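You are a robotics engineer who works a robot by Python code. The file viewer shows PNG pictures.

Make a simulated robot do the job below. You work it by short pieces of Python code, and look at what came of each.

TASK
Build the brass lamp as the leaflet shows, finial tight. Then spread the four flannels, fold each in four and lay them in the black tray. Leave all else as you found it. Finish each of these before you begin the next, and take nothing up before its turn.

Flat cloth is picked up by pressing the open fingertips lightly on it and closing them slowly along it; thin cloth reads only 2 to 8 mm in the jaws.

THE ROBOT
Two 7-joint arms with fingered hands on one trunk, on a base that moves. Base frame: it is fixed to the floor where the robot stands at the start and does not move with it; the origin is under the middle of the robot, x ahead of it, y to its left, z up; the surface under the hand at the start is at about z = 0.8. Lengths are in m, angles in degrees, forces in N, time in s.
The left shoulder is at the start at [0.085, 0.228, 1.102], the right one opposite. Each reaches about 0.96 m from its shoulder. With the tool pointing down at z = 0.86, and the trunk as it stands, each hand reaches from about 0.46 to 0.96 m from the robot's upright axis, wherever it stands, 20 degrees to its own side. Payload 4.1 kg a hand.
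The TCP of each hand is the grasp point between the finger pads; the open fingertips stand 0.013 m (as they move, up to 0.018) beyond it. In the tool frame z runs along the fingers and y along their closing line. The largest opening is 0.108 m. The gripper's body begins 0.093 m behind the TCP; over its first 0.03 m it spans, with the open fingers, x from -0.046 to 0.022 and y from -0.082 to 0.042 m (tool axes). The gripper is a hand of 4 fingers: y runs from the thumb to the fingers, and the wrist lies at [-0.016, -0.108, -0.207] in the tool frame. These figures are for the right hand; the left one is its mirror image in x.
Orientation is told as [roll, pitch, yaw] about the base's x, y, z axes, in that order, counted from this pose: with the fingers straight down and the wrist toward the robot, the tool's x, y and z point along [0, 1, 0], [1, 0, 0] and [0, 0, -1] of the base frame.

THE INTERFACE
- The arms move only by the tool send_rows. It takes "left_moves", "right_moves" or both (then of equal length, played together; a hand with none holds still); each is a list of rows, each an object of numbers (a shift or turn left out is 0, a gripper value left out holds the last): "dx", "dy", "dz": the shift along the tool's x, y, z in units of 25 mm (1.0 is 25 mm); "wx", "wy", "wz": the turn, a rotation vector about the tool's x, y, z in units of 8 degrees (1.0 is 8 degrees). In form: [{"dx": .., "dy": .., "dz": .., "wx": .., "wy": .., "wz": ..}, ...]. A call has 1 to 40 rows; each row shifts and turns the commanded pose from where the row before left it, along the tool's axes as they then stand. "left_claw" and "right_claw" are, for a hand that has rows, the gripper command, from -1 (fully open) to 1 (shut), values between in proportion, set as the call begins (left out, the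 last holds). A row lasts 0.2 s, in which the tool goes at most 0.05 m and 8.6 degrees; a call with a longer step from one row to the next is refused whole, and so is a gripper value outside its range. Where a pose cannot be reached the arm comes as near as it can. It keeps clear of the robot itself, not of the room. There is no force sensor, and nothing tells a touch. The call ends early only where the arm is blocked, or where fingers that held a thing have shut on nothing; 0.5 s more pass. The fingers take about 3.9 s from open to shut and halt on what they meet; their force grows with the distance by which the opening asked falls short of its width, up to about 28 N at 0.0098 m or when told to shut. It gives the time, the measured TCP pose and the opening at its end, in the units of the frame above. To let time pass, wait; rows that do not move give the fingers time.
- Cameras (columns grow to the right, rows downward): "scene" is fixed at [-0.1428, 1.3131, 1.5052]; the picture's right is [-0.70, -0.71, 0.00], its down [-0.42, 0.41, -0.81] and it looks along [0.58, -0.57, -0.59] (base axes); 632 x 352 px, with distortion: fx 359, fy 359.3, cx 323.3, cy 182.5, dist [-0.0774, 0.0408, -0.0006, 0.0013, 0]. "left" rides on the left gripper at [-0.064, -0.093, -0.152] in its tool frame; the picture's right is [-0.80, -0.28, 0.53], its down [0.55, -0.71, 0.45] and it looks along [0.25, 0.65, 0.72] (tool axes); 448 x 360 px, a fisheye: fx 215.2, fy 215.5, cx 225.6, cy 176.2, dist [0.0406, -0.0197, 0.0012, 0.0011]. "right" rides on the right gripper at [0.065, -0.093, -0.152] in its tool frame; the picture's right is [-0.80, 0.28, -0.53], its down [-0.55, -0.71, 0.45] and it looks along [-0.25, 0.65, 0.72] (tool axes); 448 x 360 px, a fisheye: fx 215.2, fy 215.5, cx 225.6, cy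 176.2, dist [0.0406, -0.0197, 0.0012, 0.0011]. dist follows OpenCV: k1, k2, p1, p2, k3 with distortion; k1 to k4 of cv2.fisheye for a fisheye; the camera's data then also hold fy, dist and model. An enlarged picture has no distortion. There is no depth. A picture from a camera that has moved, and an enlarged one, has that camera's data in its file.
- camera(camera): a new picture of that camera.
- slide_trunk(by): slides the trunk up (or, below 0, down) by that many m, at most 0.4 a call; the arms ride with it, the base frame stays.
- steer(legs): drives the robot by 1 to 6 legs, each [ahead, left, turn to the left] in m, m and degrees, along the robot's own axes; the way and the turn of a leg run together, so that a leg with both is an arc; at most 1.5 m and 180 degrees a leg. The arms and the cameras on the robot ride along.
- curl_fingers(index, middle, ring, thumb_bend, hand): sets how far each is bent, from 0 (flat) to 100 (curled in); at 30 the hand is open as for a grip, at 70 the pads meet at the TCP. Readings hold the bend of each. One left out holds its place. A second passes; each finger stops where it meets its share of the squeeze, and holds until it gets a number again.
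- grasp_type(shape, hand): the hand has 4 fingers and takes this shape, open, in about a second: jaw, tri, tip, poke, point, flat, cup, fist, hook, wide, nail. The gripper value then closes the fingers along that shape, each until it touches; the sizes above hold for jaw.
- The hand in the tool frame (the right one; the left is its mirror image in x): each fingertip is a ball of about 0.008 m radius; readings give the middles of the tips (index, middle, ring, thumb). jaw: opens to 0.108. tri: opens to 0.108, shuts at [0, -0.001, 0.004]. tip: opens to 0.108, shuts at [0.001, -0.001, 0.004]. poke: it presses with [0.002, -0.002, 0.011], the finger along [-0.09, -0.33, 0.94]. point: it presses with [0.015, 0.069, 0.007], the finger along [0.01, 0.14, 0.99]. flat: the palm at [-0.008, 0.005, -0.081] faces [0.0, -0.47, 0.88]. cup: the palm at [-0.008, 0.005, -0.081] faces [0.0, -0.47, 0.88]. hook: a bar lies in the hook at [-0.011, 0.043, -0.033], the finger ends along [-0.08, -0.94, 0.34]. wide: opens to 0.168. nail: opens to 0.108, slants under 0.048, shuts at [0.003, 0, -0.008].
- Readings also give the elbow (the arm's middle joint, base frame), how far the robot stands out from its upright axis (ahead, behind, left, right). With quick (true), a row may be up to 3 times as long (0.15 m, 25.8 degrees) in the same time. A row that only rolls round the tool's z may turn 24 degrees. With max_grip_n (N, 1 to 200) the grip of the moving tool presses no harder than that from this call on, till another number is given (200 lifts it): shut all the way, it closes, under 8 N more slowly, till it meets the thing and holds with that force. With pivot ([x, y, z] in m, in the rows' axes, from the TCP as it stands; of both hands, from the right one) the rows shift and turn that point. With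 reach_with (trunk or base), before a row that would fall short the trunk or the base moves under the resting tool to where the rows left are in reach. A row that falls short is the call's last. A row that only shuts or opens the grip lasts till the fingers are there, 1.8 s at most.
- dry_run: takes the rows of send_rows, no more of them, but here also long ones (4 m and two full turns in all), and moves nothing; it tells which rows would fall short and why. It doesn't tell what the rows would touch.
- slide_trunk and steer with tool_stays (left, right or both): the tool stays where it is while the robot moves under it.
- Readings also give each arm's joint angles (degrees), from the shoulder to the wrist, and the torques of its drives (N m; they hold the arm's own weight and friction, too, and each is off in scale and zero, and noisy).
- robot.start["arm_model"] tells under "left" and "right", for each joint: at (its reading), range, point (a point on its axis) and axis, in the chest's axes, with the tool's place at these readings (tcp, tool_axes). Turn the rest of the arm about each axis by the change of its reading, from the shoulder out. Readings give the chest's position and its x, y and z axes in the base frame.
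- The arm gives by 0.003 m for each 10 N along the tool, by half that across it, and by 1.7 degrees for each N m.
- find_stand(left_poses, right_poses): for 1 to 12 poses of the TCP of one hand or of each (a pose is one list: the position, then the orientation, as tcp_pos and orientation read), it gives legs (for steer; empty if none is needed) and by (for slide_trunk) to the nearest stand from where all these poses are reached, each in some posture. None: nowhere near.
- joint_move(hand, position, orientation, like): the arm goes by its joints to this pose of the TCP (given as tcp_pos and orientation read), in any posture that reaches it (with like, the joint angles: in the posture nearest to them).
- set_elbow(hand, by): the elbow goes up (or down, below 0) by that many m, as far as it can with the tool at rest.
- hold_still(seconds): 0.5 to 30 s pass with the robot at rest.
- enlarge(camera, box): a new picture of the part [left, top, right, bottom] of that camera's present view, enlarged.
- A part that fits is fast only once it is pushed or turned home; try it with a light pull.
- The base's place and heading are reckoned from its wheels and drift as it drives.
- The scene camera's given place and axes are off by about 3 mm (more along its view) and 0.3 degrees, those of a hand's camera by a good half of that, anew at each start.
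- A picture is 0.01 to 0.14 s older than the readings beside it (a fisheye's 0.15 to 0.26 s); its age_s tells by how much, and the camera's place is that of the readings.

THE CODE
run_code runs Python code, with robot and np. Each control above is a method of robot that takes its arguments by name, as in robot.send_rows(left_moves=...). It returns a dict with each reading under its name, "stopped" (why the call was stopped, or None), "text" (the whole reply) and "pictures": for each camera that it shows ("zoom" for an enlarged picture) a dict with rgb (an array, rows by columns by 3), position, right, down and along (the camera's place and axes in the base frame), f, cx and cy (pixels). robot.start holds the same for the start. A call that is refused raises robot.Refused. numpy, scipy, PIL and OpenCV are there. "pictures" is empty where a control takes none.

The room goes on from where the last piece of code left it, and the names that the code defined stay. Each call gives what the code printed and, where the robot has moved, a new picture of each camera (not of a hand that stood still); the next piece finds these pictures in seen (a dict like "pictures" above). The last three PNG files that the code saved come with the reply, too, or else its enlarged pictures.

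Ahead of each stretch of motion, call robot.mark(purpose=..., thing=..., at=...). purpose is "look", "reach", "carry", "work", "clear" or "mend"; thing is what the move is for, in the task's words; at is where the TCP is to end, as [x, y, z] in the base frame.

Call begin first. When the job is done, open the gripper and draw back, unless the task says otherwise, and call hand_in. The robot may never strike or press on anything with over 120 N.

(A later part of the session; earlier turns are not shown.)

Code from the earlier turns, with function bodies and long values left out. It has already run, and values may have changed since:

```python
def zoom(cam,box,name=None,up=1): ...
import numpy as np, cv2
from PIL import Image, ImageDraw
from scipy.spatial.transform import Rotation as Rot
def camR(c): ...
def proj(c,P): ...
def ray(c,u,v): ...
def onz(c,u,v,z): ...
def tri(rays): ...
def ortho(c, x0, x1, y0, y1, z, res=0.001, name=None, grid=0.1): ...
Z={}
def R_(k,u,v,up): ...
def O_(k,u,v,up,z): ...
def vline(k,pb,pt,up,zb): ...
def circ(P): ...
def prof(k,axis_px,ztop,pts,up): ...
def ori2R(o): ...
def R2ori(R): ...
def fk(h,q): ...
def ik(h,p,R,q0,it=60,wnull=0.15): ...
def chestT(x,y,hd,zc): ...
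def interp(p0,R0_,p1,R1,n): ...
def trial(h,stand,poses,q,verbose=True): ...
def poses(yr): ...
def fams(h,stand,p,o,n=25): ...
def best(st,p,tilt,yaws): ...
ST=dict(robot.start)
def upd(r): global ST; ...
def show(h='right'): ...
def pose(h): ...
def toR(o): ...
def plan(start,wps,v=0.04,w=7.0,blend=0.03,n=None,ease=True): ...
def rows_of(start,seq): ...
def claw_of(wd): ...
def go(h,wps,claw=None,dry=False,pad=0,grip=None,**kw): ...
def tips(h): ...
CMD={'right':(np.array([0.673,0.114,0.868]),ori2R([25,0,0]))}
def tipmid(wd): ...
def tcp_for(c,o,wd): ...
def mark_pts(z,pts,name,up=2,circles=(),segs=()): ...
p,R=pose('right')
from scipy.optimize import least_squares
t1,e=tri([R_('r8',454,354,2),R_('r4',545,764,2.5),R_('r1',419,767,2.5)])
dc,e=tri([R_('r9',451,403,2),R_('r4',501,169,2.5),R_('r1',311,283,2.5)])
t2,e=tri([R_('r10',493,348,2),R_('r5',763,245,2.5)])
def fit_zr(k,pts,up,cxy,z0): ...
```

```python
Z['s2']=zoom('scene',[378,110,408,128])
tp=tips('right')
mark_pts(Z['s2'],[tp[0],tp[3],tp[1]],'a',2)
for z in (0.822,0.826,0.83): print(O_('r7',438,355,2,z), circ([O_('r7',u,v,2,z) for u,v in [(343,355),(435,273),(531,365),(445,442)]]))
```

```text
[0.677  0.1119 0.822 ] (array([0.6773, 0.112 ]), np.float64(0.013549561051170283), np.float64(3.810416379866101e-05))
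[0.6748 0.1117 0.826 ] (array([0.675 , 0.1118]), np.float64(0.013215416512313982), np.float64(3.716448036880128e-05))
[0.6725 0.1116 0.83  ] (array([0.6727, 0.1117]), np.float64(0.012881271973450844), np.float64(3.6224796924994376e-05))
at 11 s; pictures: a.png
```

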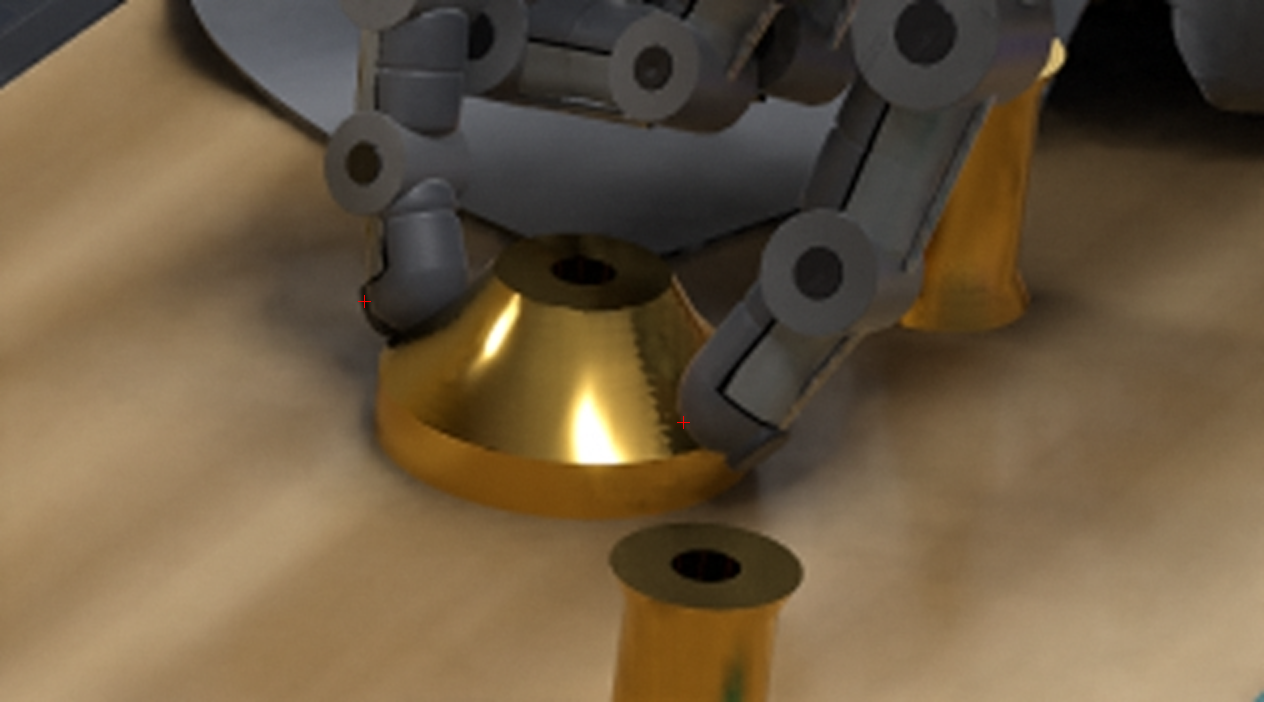

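```python
du,dv=51,-13
b,e=tri([R_('s2',583-du,271-dv,2),R_('r7',438,355,2)]);print(b,e)
sh=lambda L:[(u-du,v-dv) for u,v in L]
print('band top',fit_zr('s2',sh([(381,372),(440,430),(520,457),(600,464),(690,456)]),2,b,0.81))
print('band bot',fit_zr('s2',sh([(378,430),(440,490),(520,513),(600,519),(690,508)]),2,b,0.80))
print('tube1',tri([R_('s2',706-du,566-dv,2),R_('r8',454,354,2)]))
```

```text
[0.6739 0.1117 0.8281] [0.00034200632618768684, 0.0003420063261879809]
band top (array([0.8111, 0.028 ]), np.float64(0.0005752186893975587))
band bot (array([0.8021, 0.0277]), np.float64(0.00032422406918615476))
tube1 (array([0.5889, 0.1997, 0.8427]), [6.0558964479040936e-05, 6.055896447920857e-05])
at 11 s; pictures: none, as the robot has not moved
```

```python
CMD['right']=(np.array([0.6782,0.1127,0.8128]),ori2R([25.1,-0.1,0.1]))
def go(h,wps,claw=None,dry=False,pad=0,grip=None,meas=False,quiet=False,**kw):
    s=pose(h) if meas else CMD[h]
    seq=plan(s,wps,**kw); rows=rows_of(s,seq)+[{}]*pad
    if dry:
        r=robot.dry_run(**{h+'_moves':rows}); print(len(rows),'rows:',r['text']); return r
    for i in range(0,len(rows),40):
        a={h+'_moves':rows[i:i+40]}
        if claw is not None: a[h+'_claw']=claw
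        if grip is not None: a['max_grip_n']=grip
        r=upd(robot.send_rows(**a))
        if r['stopped']: break
    p,R=pose(h)
    if r['stopped']: CMD[h]=(p,R)
    elif meas:
        dR=s[1].T@seq[-1][1]; CMD[h]=(CMD[h][0]+CMD[h][1]@s[1].T@(seq[-1][0]-s[0]),CMD[h][1]@dR)
    else: CMD[h]=seq[-1]
    print('err mm',np.round((p-CMD[h][0])*1000,1),'deg',np.round(np.degrees(Rot.from_matrix(R@CMD[h][1].T).as_rotvec()),2),'torq',ST[h+'_joint torques'])
    if not quiet: show(h)
    return r
robot.mark(purpose='mend',thing='bell-shaped lamp part (step 2)',at=[0.675,0.112,0.812])
r=go('right',[([0.6755,0.1125,0.8128],None)],claw=claw_of(0.07),pad=3)
print(tips('right'))
r=go('right',[([0.6755,0.1125,0.8103],None)])
print(tips('right'))
Z['s2']=zoom('scene',[378,110,408,128],'a',2)
Z['r7']=zoom('right',[165,160,285,295],'b',2)
```

```text
err mm [-0.4 -0.8  1.9] deg [-0.1  0.2  0. ] torq [22.05, 4.13, 9.25, 0.99, 0.38, -0.2, -0.09]
t 12.4 right pos [0.6751, 0.1117, 0.8147] ori [25.0, 0.1, 0.1] w 0.0744 bend [42.0, 93.0, 95.0, 40.0]
  tips [[-0.0002, 0.045, 0.0042], [-0.0099, -0.004, -0.0528], [-0.0274, -0.0076, -0.0597], [-0.0048, -0.0468, 0.0016]]
  q [73.1, 28.6, -62.3, 84.7, -131.6, 61.8, -98.6] elbow [0.46, -0.309, 1.003] chest [0.0032, 0.0022, 1.0657]
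[[0.7201 0.1134 0.8107]
 [0.6712 0.0804 0.8584]
 [0.6677 0.0616 0.8572]
 [0.6283 0.1079 0.8113]]
err mm [-1.2 -0.9  4.2] deg [-0.1  0.6  0.1] torq [20.71, 4.0, 7.68, -0.26, 0.06, 0.13, -0.24]
t 13.1 right pos [0.6743, 0.1116, 0.8145] ori [25.0, 0.5, 0.2] w 0.0745 bend [44.0, 93.0, 95.0, 41.0]
  tips [[0.0004, 0.0431, 0.0042], [-0.0099, -0.0038, -0.0508], [-0.0274, -0.0076, -0.0597], [-0.0051, -0.0474, 0.0029]]
  q [73.1, 28.5, -62.3, 84.5, -131.2, 61.7, -98.8] elbow [0.46, -0.309, 1.003] chest [0.0027, 0.0021, 1.0658]
[[0.7174 0.1139 0.8105]
 [0.671  0.0811 0.8564]
 [0.6672 0.0615 0.8571]
 [0.6269 0.108  0.8101]]
at 13 s; pictures: scene, right, a.png, b.png
```

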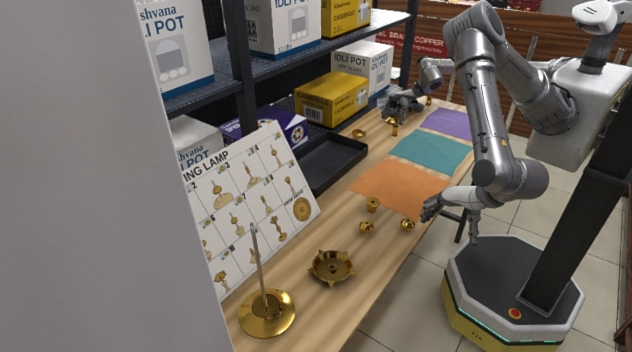

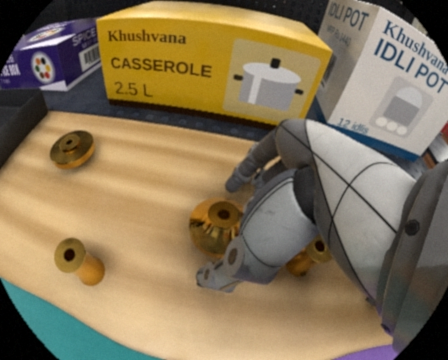

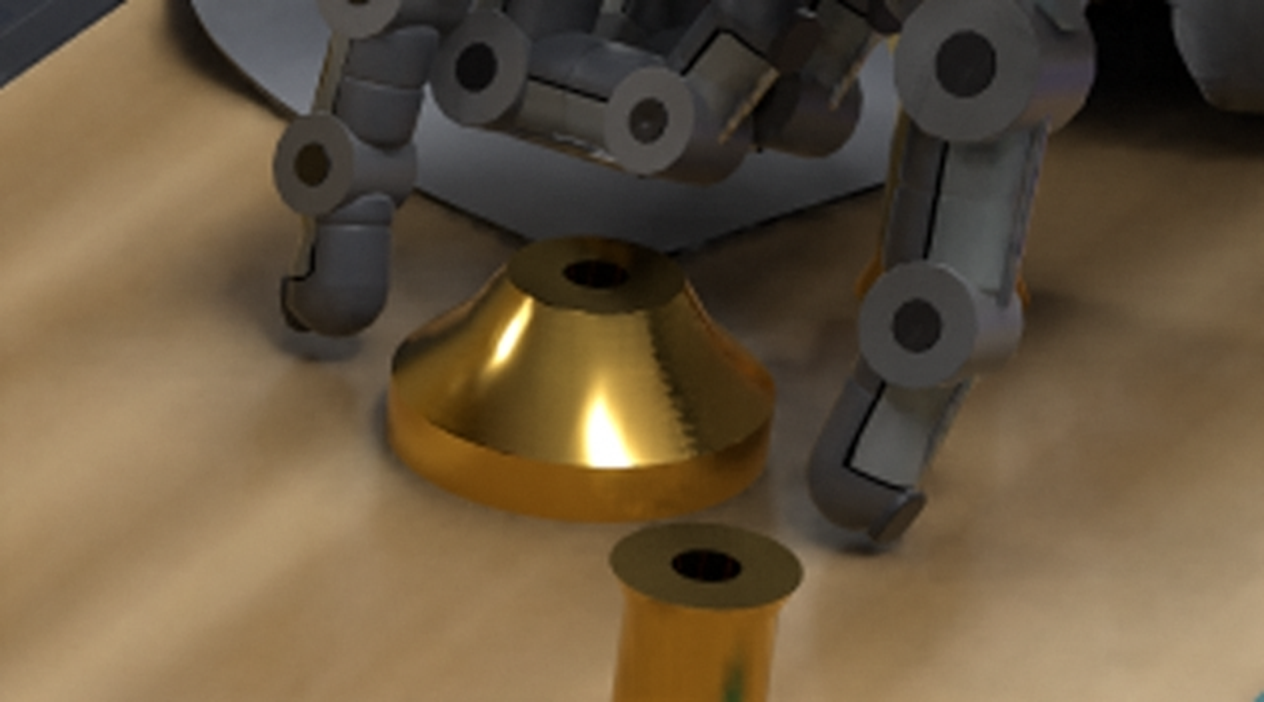

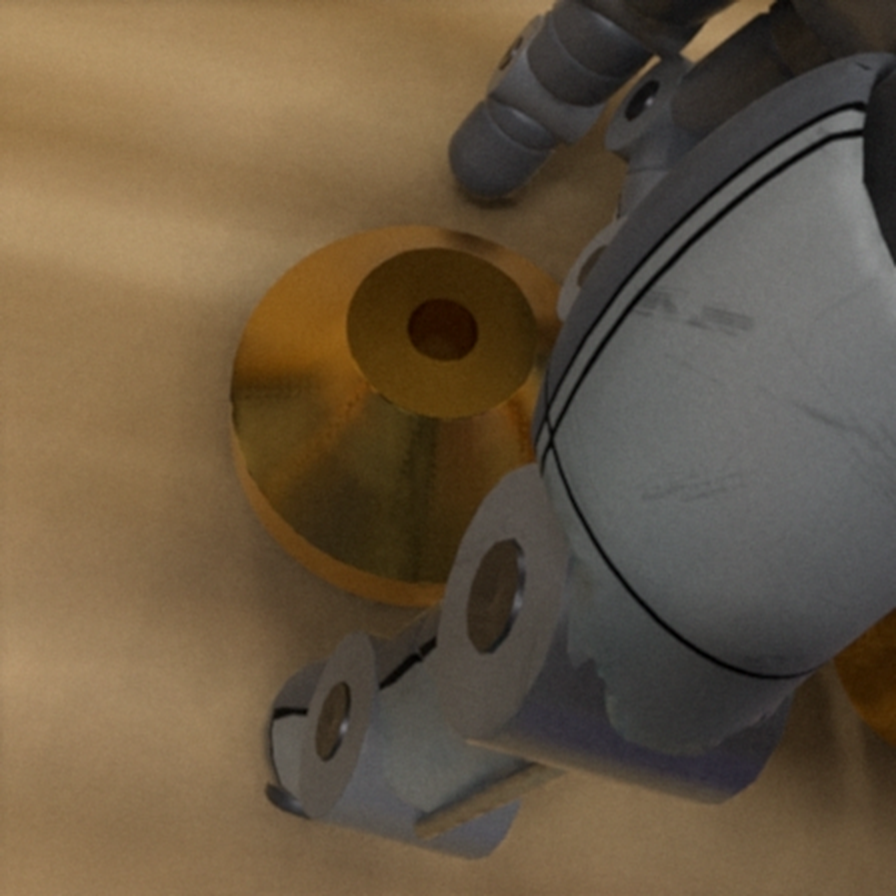

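```python
print(O_('r7',442,329,2,0.828))
r=go('right',[([0.6745,0.1122,0.8103],None)],claw=1,grip=10,pad=5)
print(tips('right'))
Z['s2']=zoom('scene',[378,110,408,128],'a',2)
Z['r7']=zoom('right',[165,160,285,295],'b',2)
```

```text
[0.6717 0.1115 0.828 ]
err mm [-2.2 -1.   3.9] deg [-0.1  0.7  0.1] torq [20.09, 5.24, 8.01, -1.2, -0.58, 0.05, -0.2]
t 14.4 right pos [0.6723, 0.1112, 0.8142] ori [25.0, 0.6, 0.2] w 0.0641 bend [49.0, 93.0, 95.0, 43.0]
  tips [[0.0001, 0.0351, 0.0048], [-0.0099, -0.0038, -0.0508], [-0.0274, -0.0076, -0.0597], [-0.0048, -0.0469, 0.0022]]
  q [73.0, 28.6, -62.3, 84.7, -131.0, 61.8, -98.7] elbow [0.459, -0.31, 1.002] chest [0.0023, 0.0021, 1.0658]
[[0.7073 0.1134 0.8095]
 [0.669  0.0807 0.8561]
 [0.6653 0.0611 0.8568]
 [0.6254 0.1076 0.8107]]
at 14 s; pictures: scene, right, a.png, b.png
```

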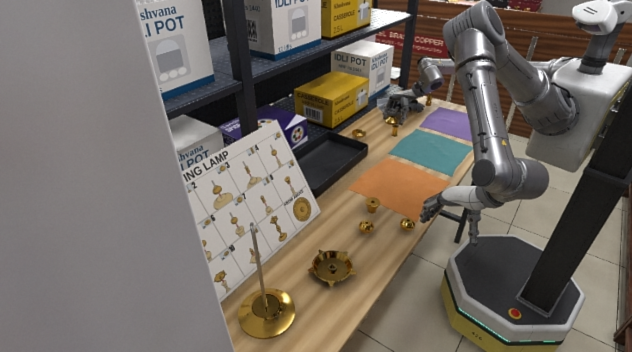

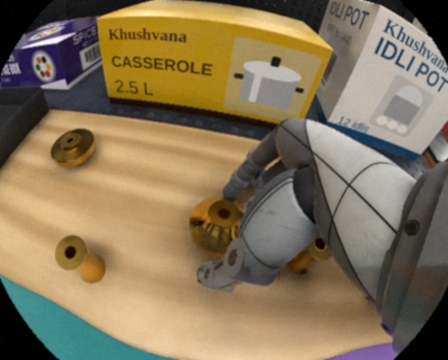

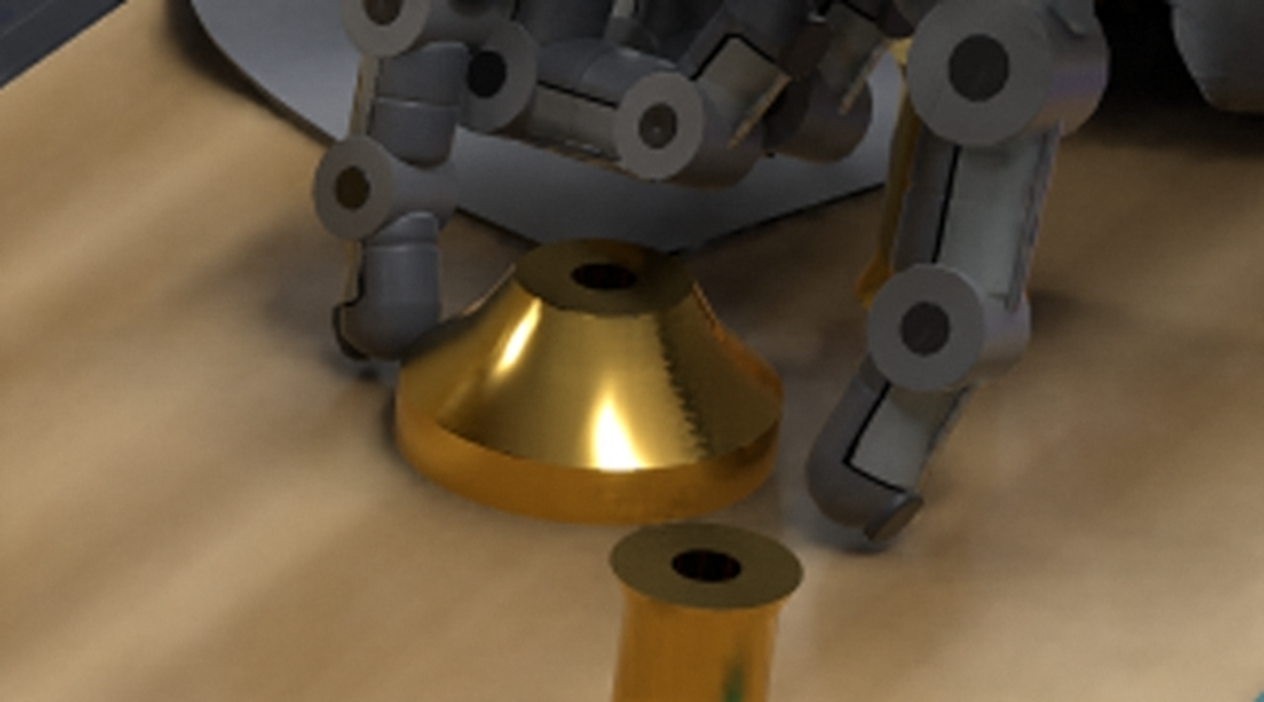

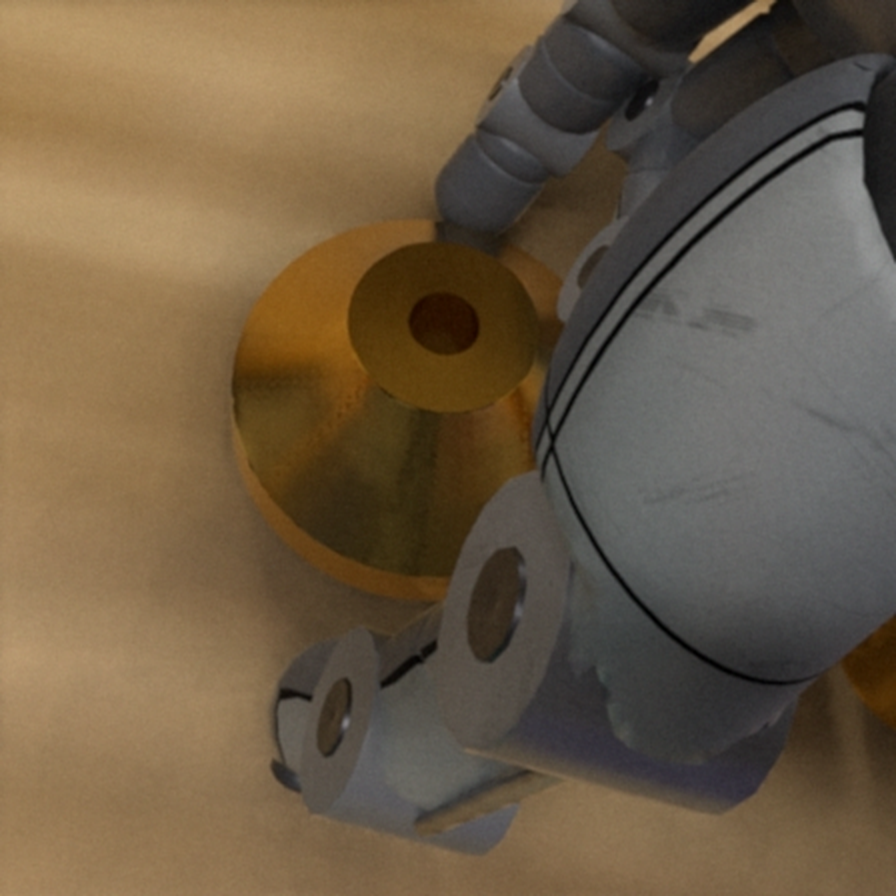

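```python
r=go('right',[([0.6735,0.1122,0.8125],None)],pad=5)
print(tips('right'))
Z['s2']=zoom('scene',[378,110,408,128],'a',2)
Z['r7']=zoom('right',[165,160,285,295],'b',2)
```

```text
err mm [-2.  -0.8  2.3] deg [-0.1  0.4  0.1] torq [21.97, 4.89, 9.25, -0.11, -0.12, -0.27, -0.08]
t 15.9 right pos [0.6715, 0.1114, 0.8148] ori [25.0, 0.3, 0.2] w 0.0605 bend [49.0, 93.0, 95.0, 45.0]
  tips [[0.0001, 0.0351, 0.0048], [-0.0099, -0.0038, -0.0508], [-0.0274, -0.0076, -0.0597], [-0.0047, -0.0399, 0.0018]]
  q [73.1, 28.7, -62.4, 85.3, -131.5, 62.0, -98.3] elbow [0.459, -0.31, 1.003] chest [0.0029, 0.0021, 1.0658]
[[0.7066 0.1136 0.8103]
 [0.668  0.0809 0.8567]
 [0.6643 0.0613 0.8574]
 [0.6316 0.1078 0.8114]]
at 17 s; pictures: scene, right, a.png, b.png
```

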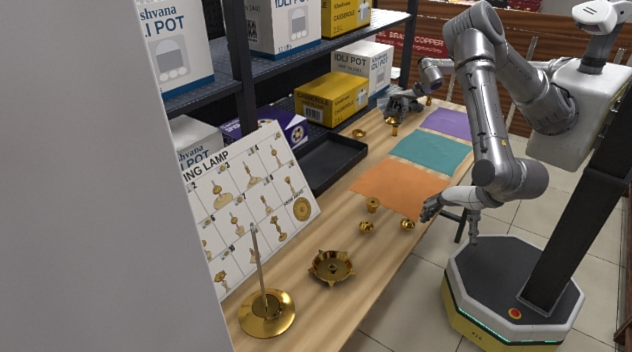

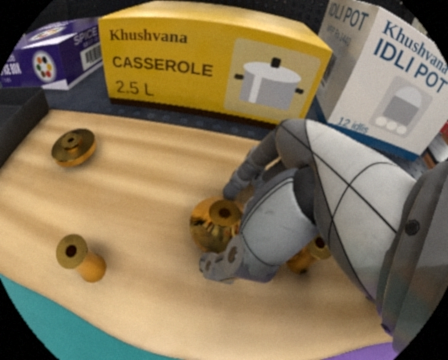

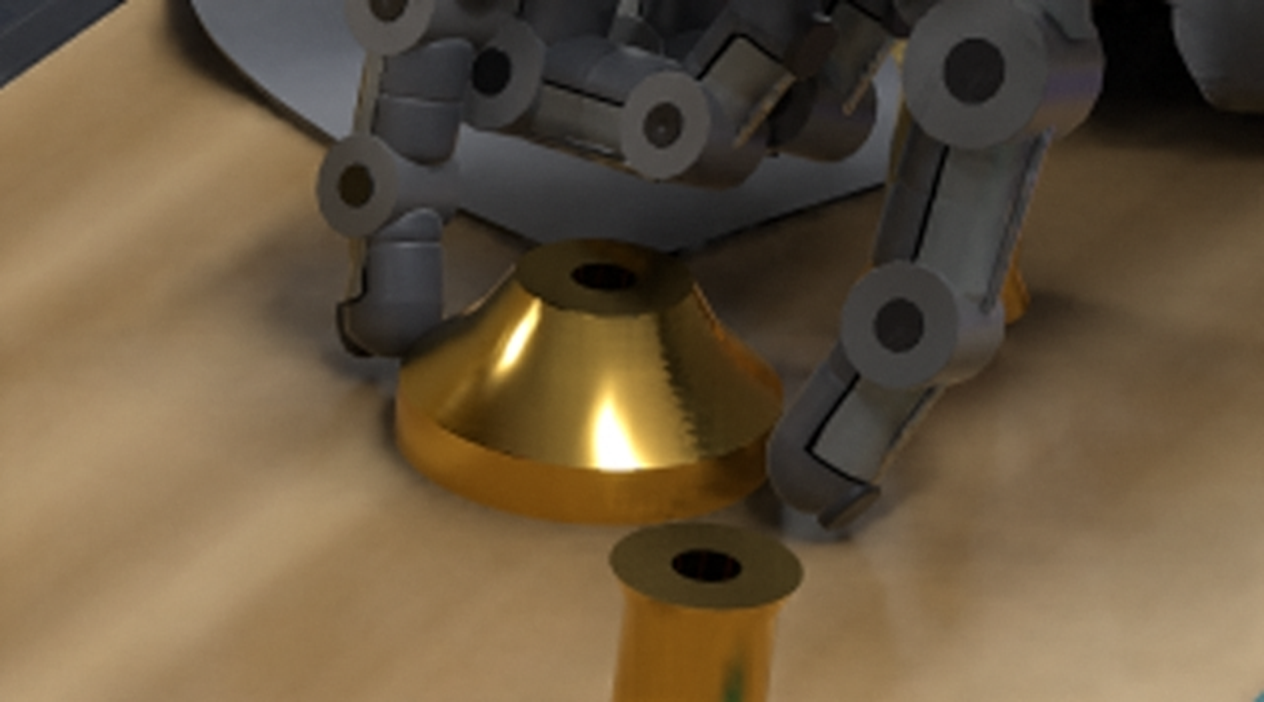

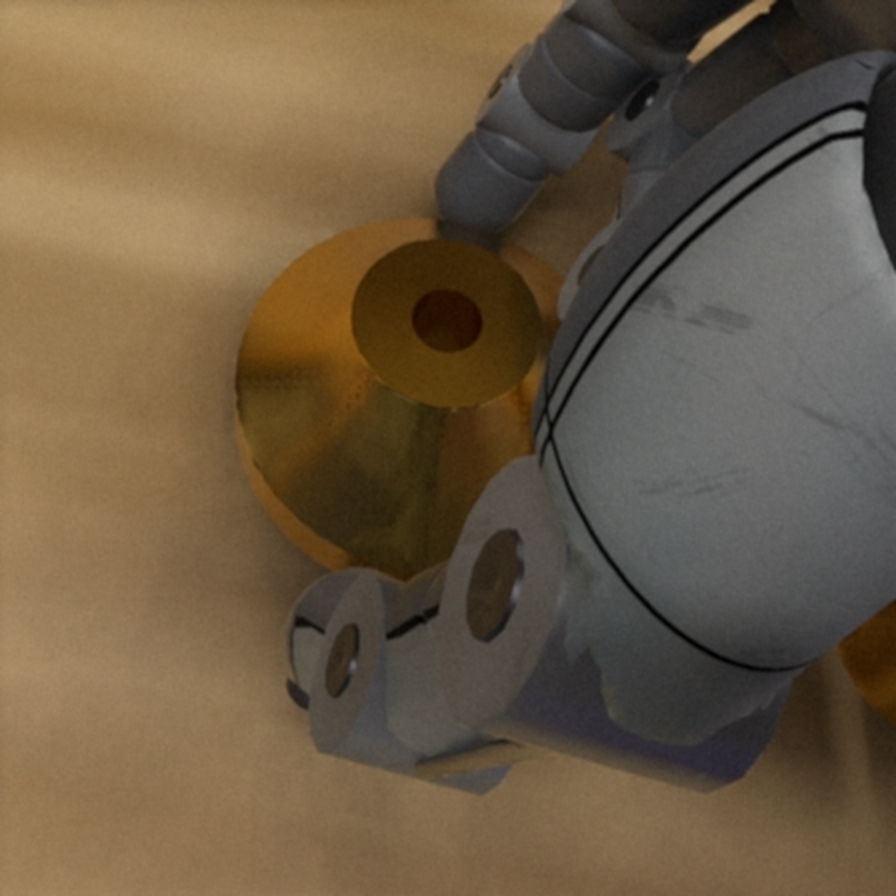

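```python
r=upd(robot.camera(camera='right')); show(); print(tips('right')); print(O_('r7',447,320,2,0.828))
```

```text
t 15.9 right pos [0.6715, 0.1114, 0.8148] ori [25.0, 0.3, 0.2] w 0.0605 bend [49.0, 93.0, 95.0, 45.0]
  tips [[0.0001, 0.0351, 0.0048], [-0.0099, -0.0038, -0.0508], [-0.0274, -0.0076, -0.0597], [-0.0047, -0.0399, 0.0018]]
  q [73.1, 28.7, -62.4, 85.3, -131.5, 62.0, -98.3] elbow [0.459, -0.31, 1.003] chest [0.0029, 0.0021, 1.0658]
[[0.7066 0.1136 0.8103]
 [0.668  0.0809 0.8567]
 [0.6643 0.0613 0.8574]
 [0.6316 0.1078 0.8114]]
[0.6706 0.1111 0.828 ]
at 17 s; pictures: none, as the robot has not moved
```

```python
print(r.keys(), r['text'])
r=upd(robot.hold_still(seconds=0.5)); show(); print(tips('right'))
Z['s2']=zoom('scene',[378,110,408,128],'a',2)
```

```text
dict_keys(['stopped', 'text', 'taken', 'pictures']) taken
t 17.9 right pos [0.6718, 0.1114, 0.8148] ori [25.0, 0.1, 0.2] w 0.0488 bend [53.0, 97.0, 99.0, 50.0]
  tips [[-0.0002, 0.0298, 0.0046], [-0.0097, -0.0039, -0.0577], [-0.0268, -0.007, -0.0656], [-0.0032, -0.0342, 0.0037]]
  q [73.1, 28.7, -62.4, 85.4, -131.7, 62.0, -98.2] elbow [0.459, -0.31, 1.003] chest [0.0029, 0.0021, 1.0658]
[[0.7016 0.1133 0.8105]
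 [0.6681 0.0782 0.863 ]
 [0.6651 0.0594 0.8629]
 [0.6376 0.1099 0.8102]]
at 18 s; pictures: scene, right, a.png
```

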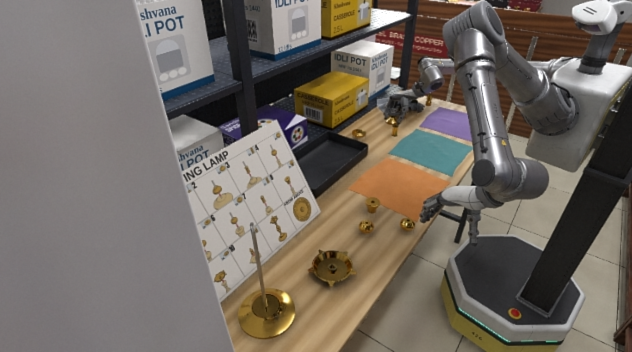

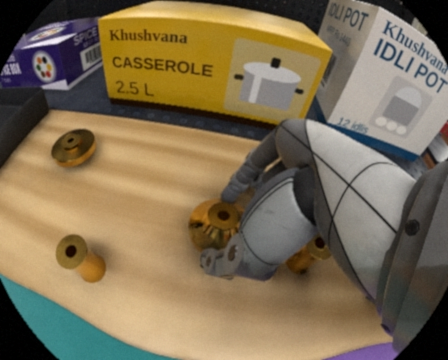

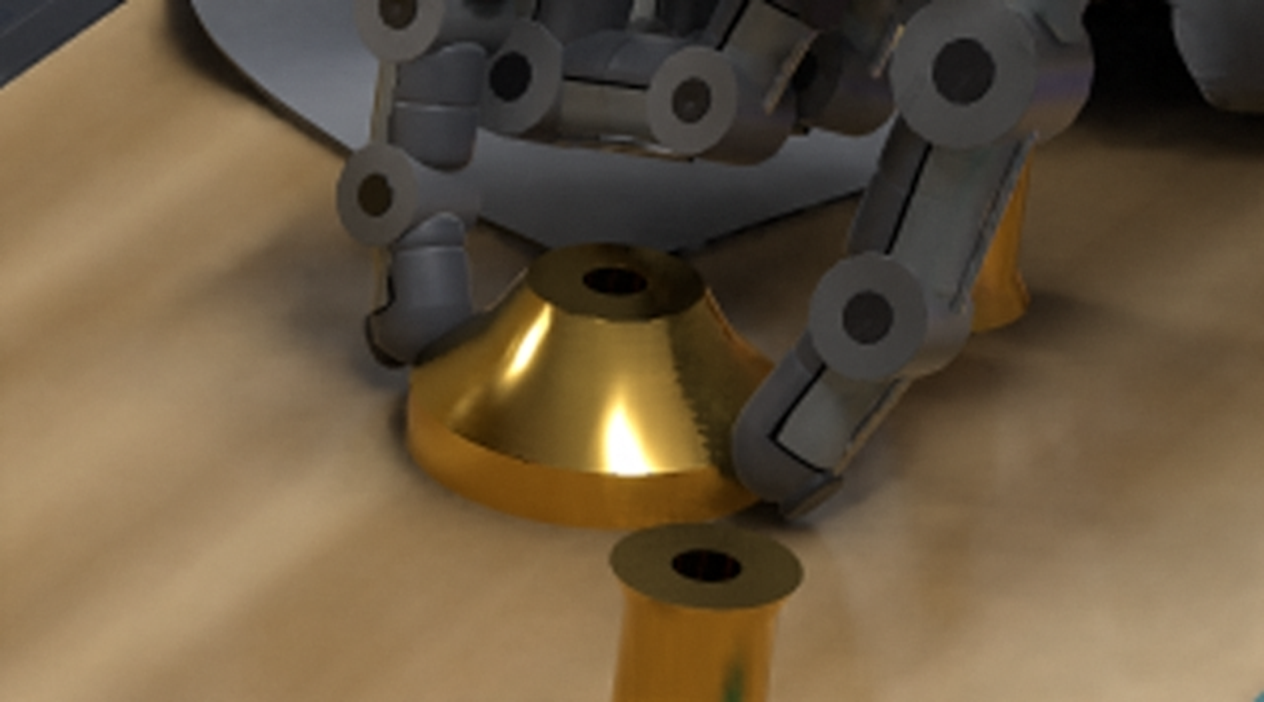

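```python
robot.mark(purpose='carry',thing='bell-shaped lamp part (step 2)',at=[0.283,1.074,0.845])
r=go('right',[(CMD['right'][0]+[0,0,0.022],None)],v=0.006)
print(tips('right'))
Z['s2']=zoom('scene',[378,105,408,123],'a',2)
Z['r7']=zoom('right',[165,160,285,295],'b',2)
```

```text
STOPPED stopped in row 5 (right hand): the held thing left the tool; the commanded pose is now the measured one
err mm [0. 0. 0.] deg [0. 0. 0.] torq [23.97, 5.44, 10.83, 0.22, 0.37, -0.46, -0.02]
t 19.2 right pos [0.6721, 0.1113, 0.8353] ori [25.0, 0.0, 0.2] w 0.0298 bend [63.0, 96.0, 98.0, 58.0]
  tips [[0.0015, 0.017, 0.0034], [-0.0083, -0.0041, -0.0557], [-0.0272, -0.0064, -0.0636], [-0.0009, -0.0214, 0.002]]
  q [74.7, 29.4, -61.7, 86.0, -130.2, 63.3, -98.3] elbow [0.461, -0.311, 1.015] chest [0.0033, 0.0022, 1.0657]
[[0.6891 0.1142 0.8329]
 [0.6681 0.0802 0.8823]
 [0.6659 0.0597 0.8814]
 [0.6507 0.1113 0.8331]]
at 20 s; pictures: scene, right, a.png, b.png
```

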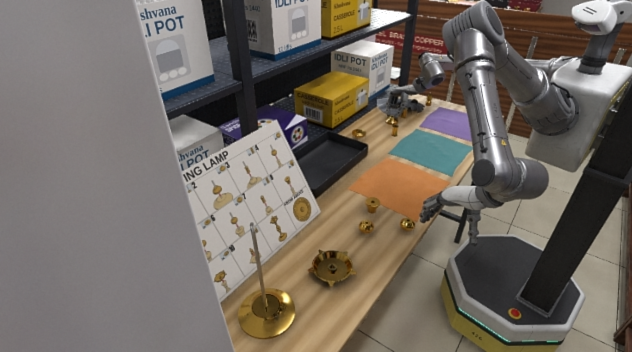

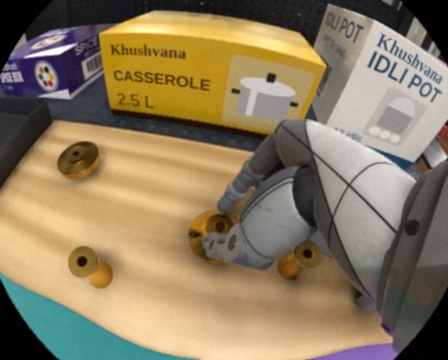

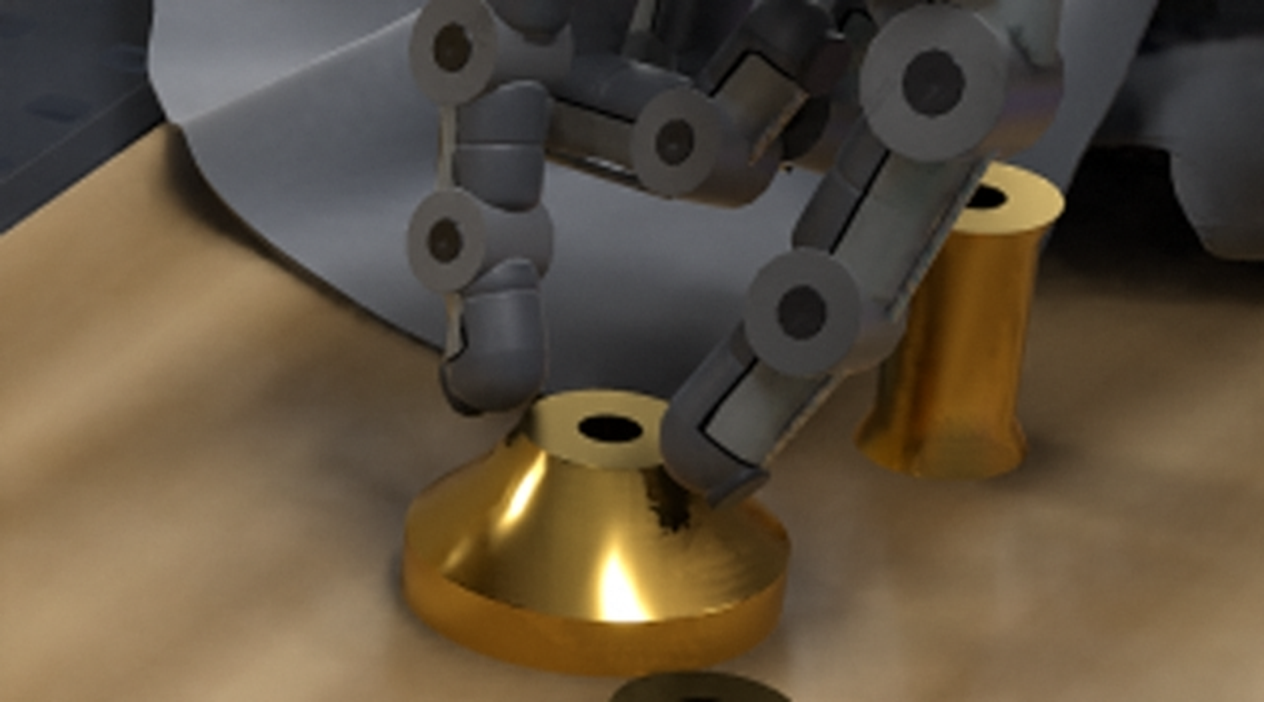

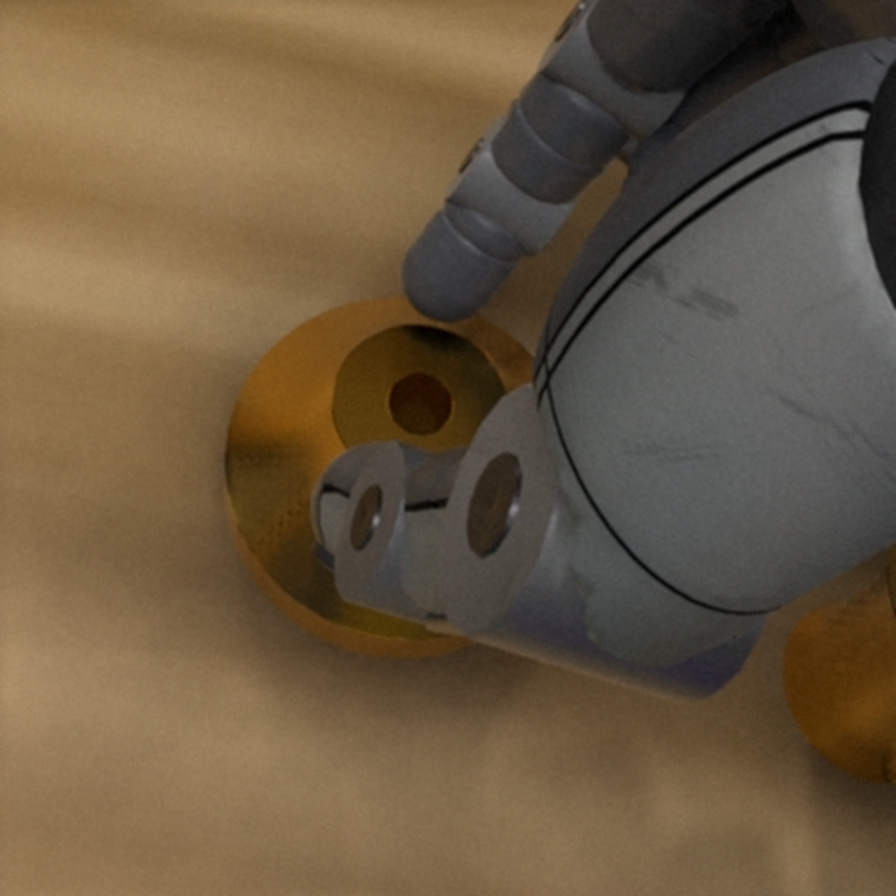

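```python
robot.mark(purpose='mend',thing='bell-shaped lamp part (step 2)',at=[0.670,0.111,0.812])
r=upd(robot.grasp_type(shape='nail',hand='right')); show()
r=go('right',[([0.670,0.1112,0.828],None)],claw=claw_of(0.062),pad=5)
print(tips('right'))
Z['s2']=zoom('scene',[378,105,408,123],'a',2)
Z['r7']=zoom('right',[165,160,285,295],'b',2)
```

```text
t 20.6 right pos [0.6723, 0.1113, 0.8352] ori [25.0, 0.0, 0.2] w 0.1008 bend [33.0, 93.0, 95.0, 31.0]
  tips [[0.0002, 0.0566, 0.0041], [-0.0091, -0.0039, -0.0508], [-0.0273, -0.0082, -0.0606], [-0.0068, -0.0601, 0.0016]]
  q [74.7, 29.4, -61.7, 86.0, -130.2, 63.3, -98.3] elbow [0.461, -0.311, 1.015] chest [0.0034, 0.0022, 1.0657]
err mm [-0.1 -0.3  0.1] deg [-0.  0. -0.] torq [23.6, 5.19, 10.78, 0.28, 0.23, -0.54, 0.0]
t 22.6 right pos [0.6699, 0.1109, 0.8281] ori [25.0, 0.0, 0.2] w 0.0631 bend [52.0, 94.0, 96.0, 44.0]
  tips [[0.0, 0.0348, -0.0004], [-0.009, -0.0038, -0.0527], [-0.0267, -0.008, -0.061], [-0.0033, -0.0367, -0.002]]
  q [74.1, 29.4, -62.1, 86.4, -130.9, 63.0, -97.8] elbow [0.461, -0.312, 1.011] chest [0.0034, 0.0022, 1.0658]
[[0.7047 0.1109 0.8285]
 [0.6662 0.0805 0.8721]
 [0.6621 0.0609 0.8721]
 [0.6332 0.1069 0.8285]]
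at 23 s; pictures: scene, right, a.png, b.png
```

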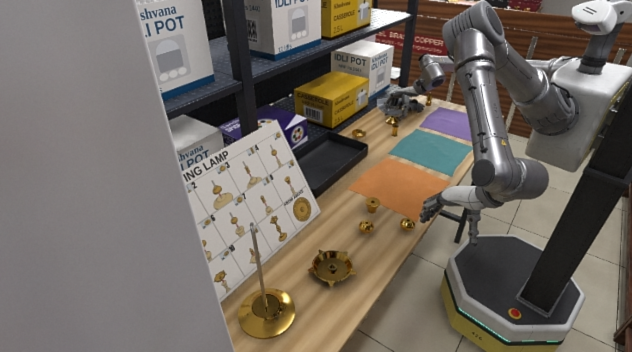

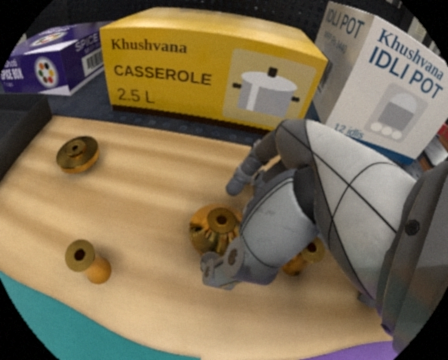

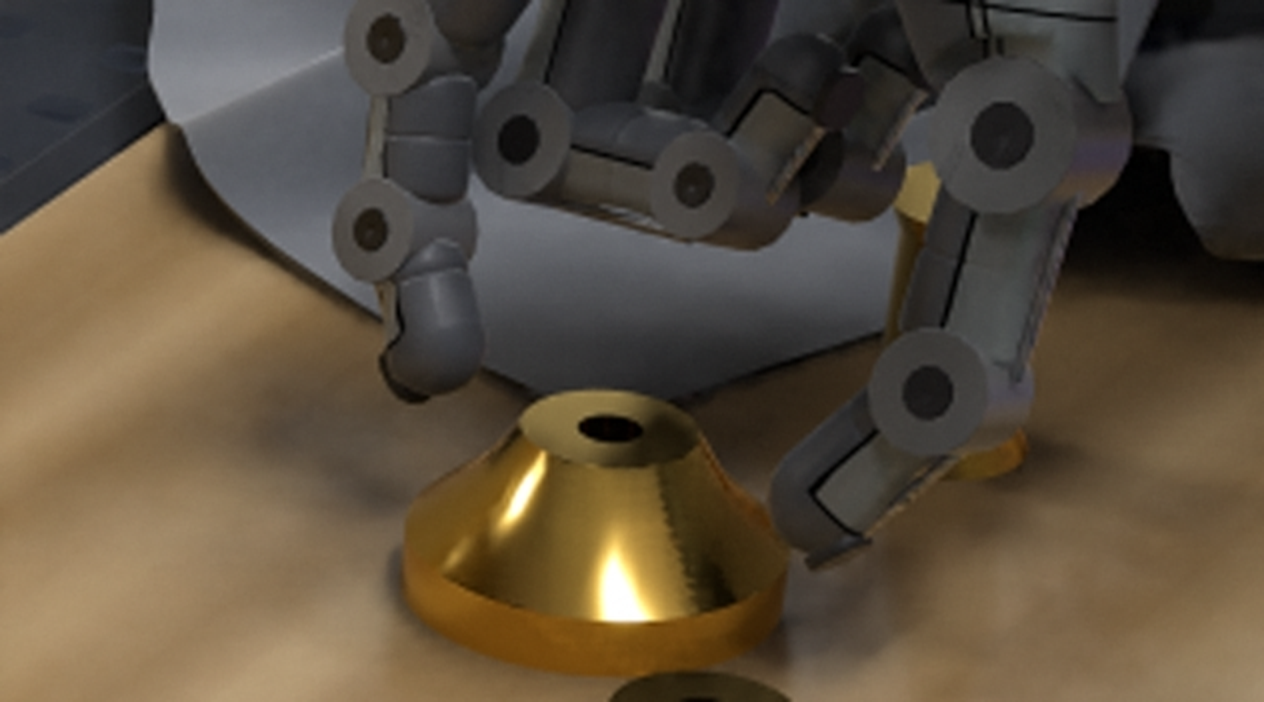

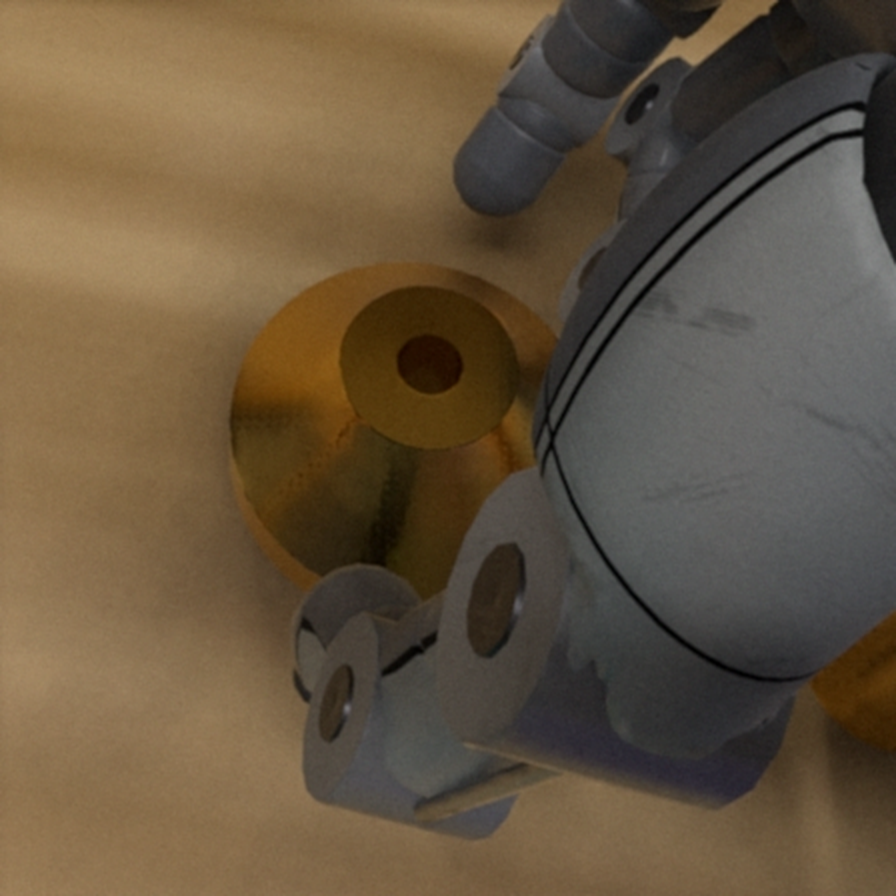

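```python
Z['r11']=zoom('right',[60,110,190,190],'b',2.5)
def sweep(A,B,x0,x1,y0,y1,zs,res=0.0007):
    out=[]
    for z in zs:
        a=ortho(A,x0,x1,y0,y1,z,res).astype(float).mean(2); b=ortho(B,x0,x1,y0,y1,z,res).astype(float).mean(2)
        m=cv2.erode(((a>3)&(b>3)).astype(np.uint8),np.ones((15,15)))>0
        a=a-cv2.GaussianBlur(a,(0,0),6); b=b-cv2.GaussianBlur(b,(0,0),6)
        out.append((round(z,3),round(float(np.corrcoef(a[m],b[m])[0,1]),2) if m.sum()>100 else None))
    return out
print(sweep(Z['r1'],Z['r11'],0.785,0.812,0.19,0.33,np.arange(0.76,0.81,0.003)))
ia=ortho(Z['r1'],0.72,0.86,0.05,0.45,0.802,0.0004); ib=ortho(Z['r11'],0.72,0.86,0.05,0.45,0.802,0.0004)
Image.fromarray(np.clip(np.vstack([ia,ib]).astype(float)*1.8,0,255).astype(np.uint8)).save('c.png')
Z['s2']=zoom('scene',[382,108,404,121]); tp=tips('right')
z2=dict(Z['s2']); k=z2['f']/ (359*632/30.)
print(z2['f'])
mark_pts(Z['s2'],[tp[0],tp[3]],'a',2)
```

```text
[(np.float64(0.76), -0.16), (np.float64(0.763), -0.16), (np.float64(0.766), -0.1), (np.float64(0.769), -0.05), (np.float64(0.772), -0.03), (np.float64(0.775), -0.04), (np.float64(0.778), -0.06), (np.float64(0.781), -0.07), (np.float64(0.784), -0.04), (np.float64(0.787), 0.01), (np.float64(0.79), 0.01), (np.float64(0.793), -0.05), (np.float64(0.796), -0.04), (np.float64(0.799), 0.27), (np.float64(0.802), 0.68), (np.float64(0.805), 0.41), (np.float64(0.808), 0.46)]
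5296.1
at 23 s; pictures: b.png, c.png, a.png
```

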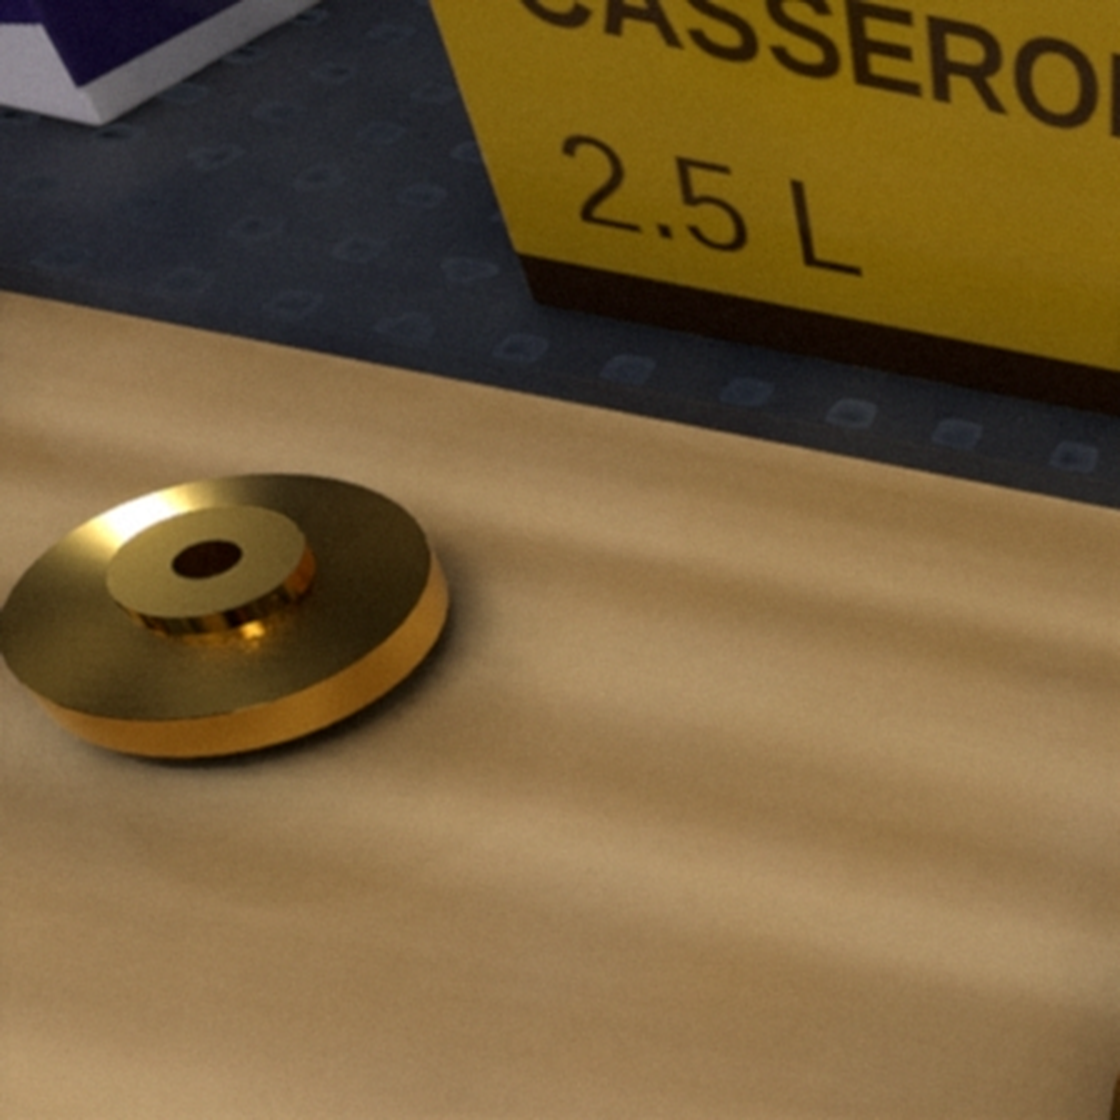

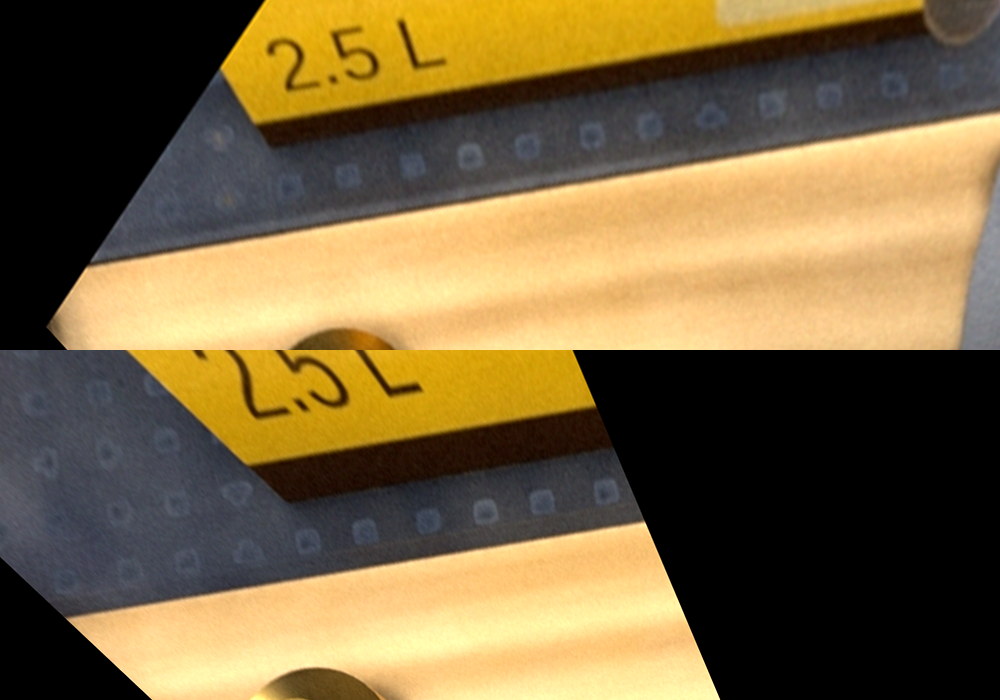

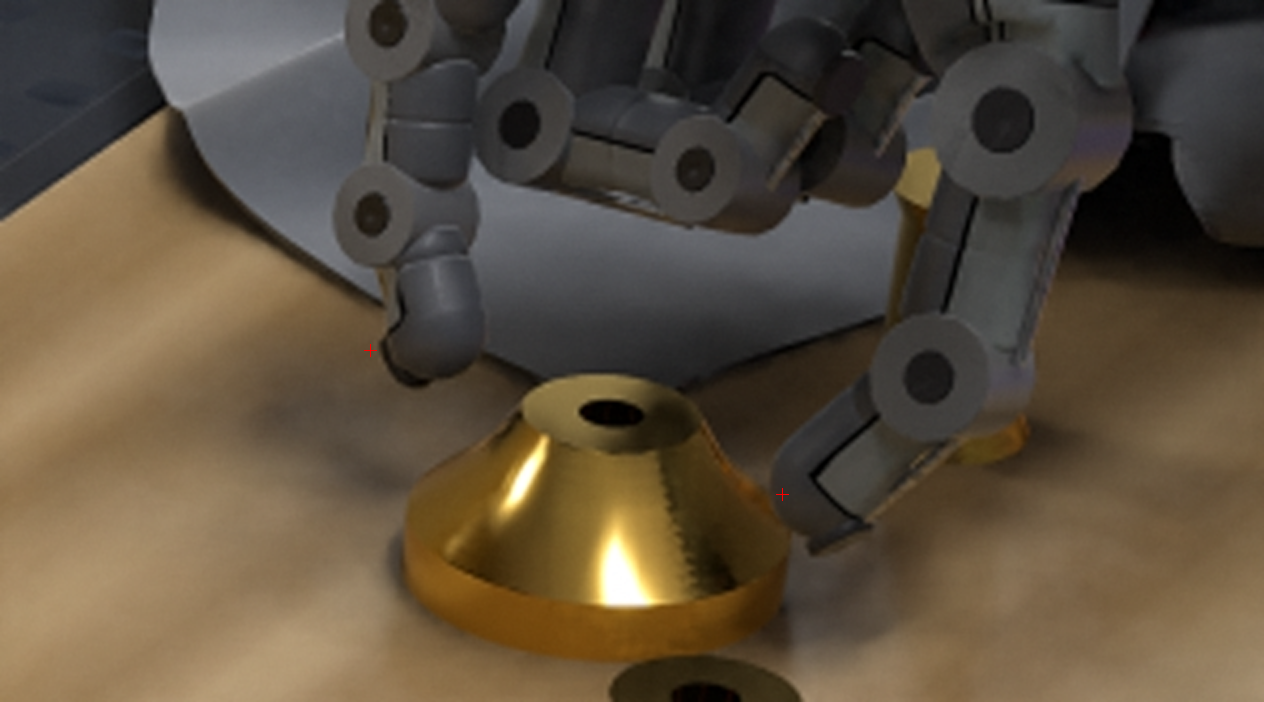

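```python
a=zoom('scene',[412,190,460,228],'a',2)
b=zoom('scene',[455,215,495,252],'b',2)
c=zoom('left',[195,235,270,310],'c',2)
```

```text
at 23 s; pictures: a.png, b.png, c.png
```

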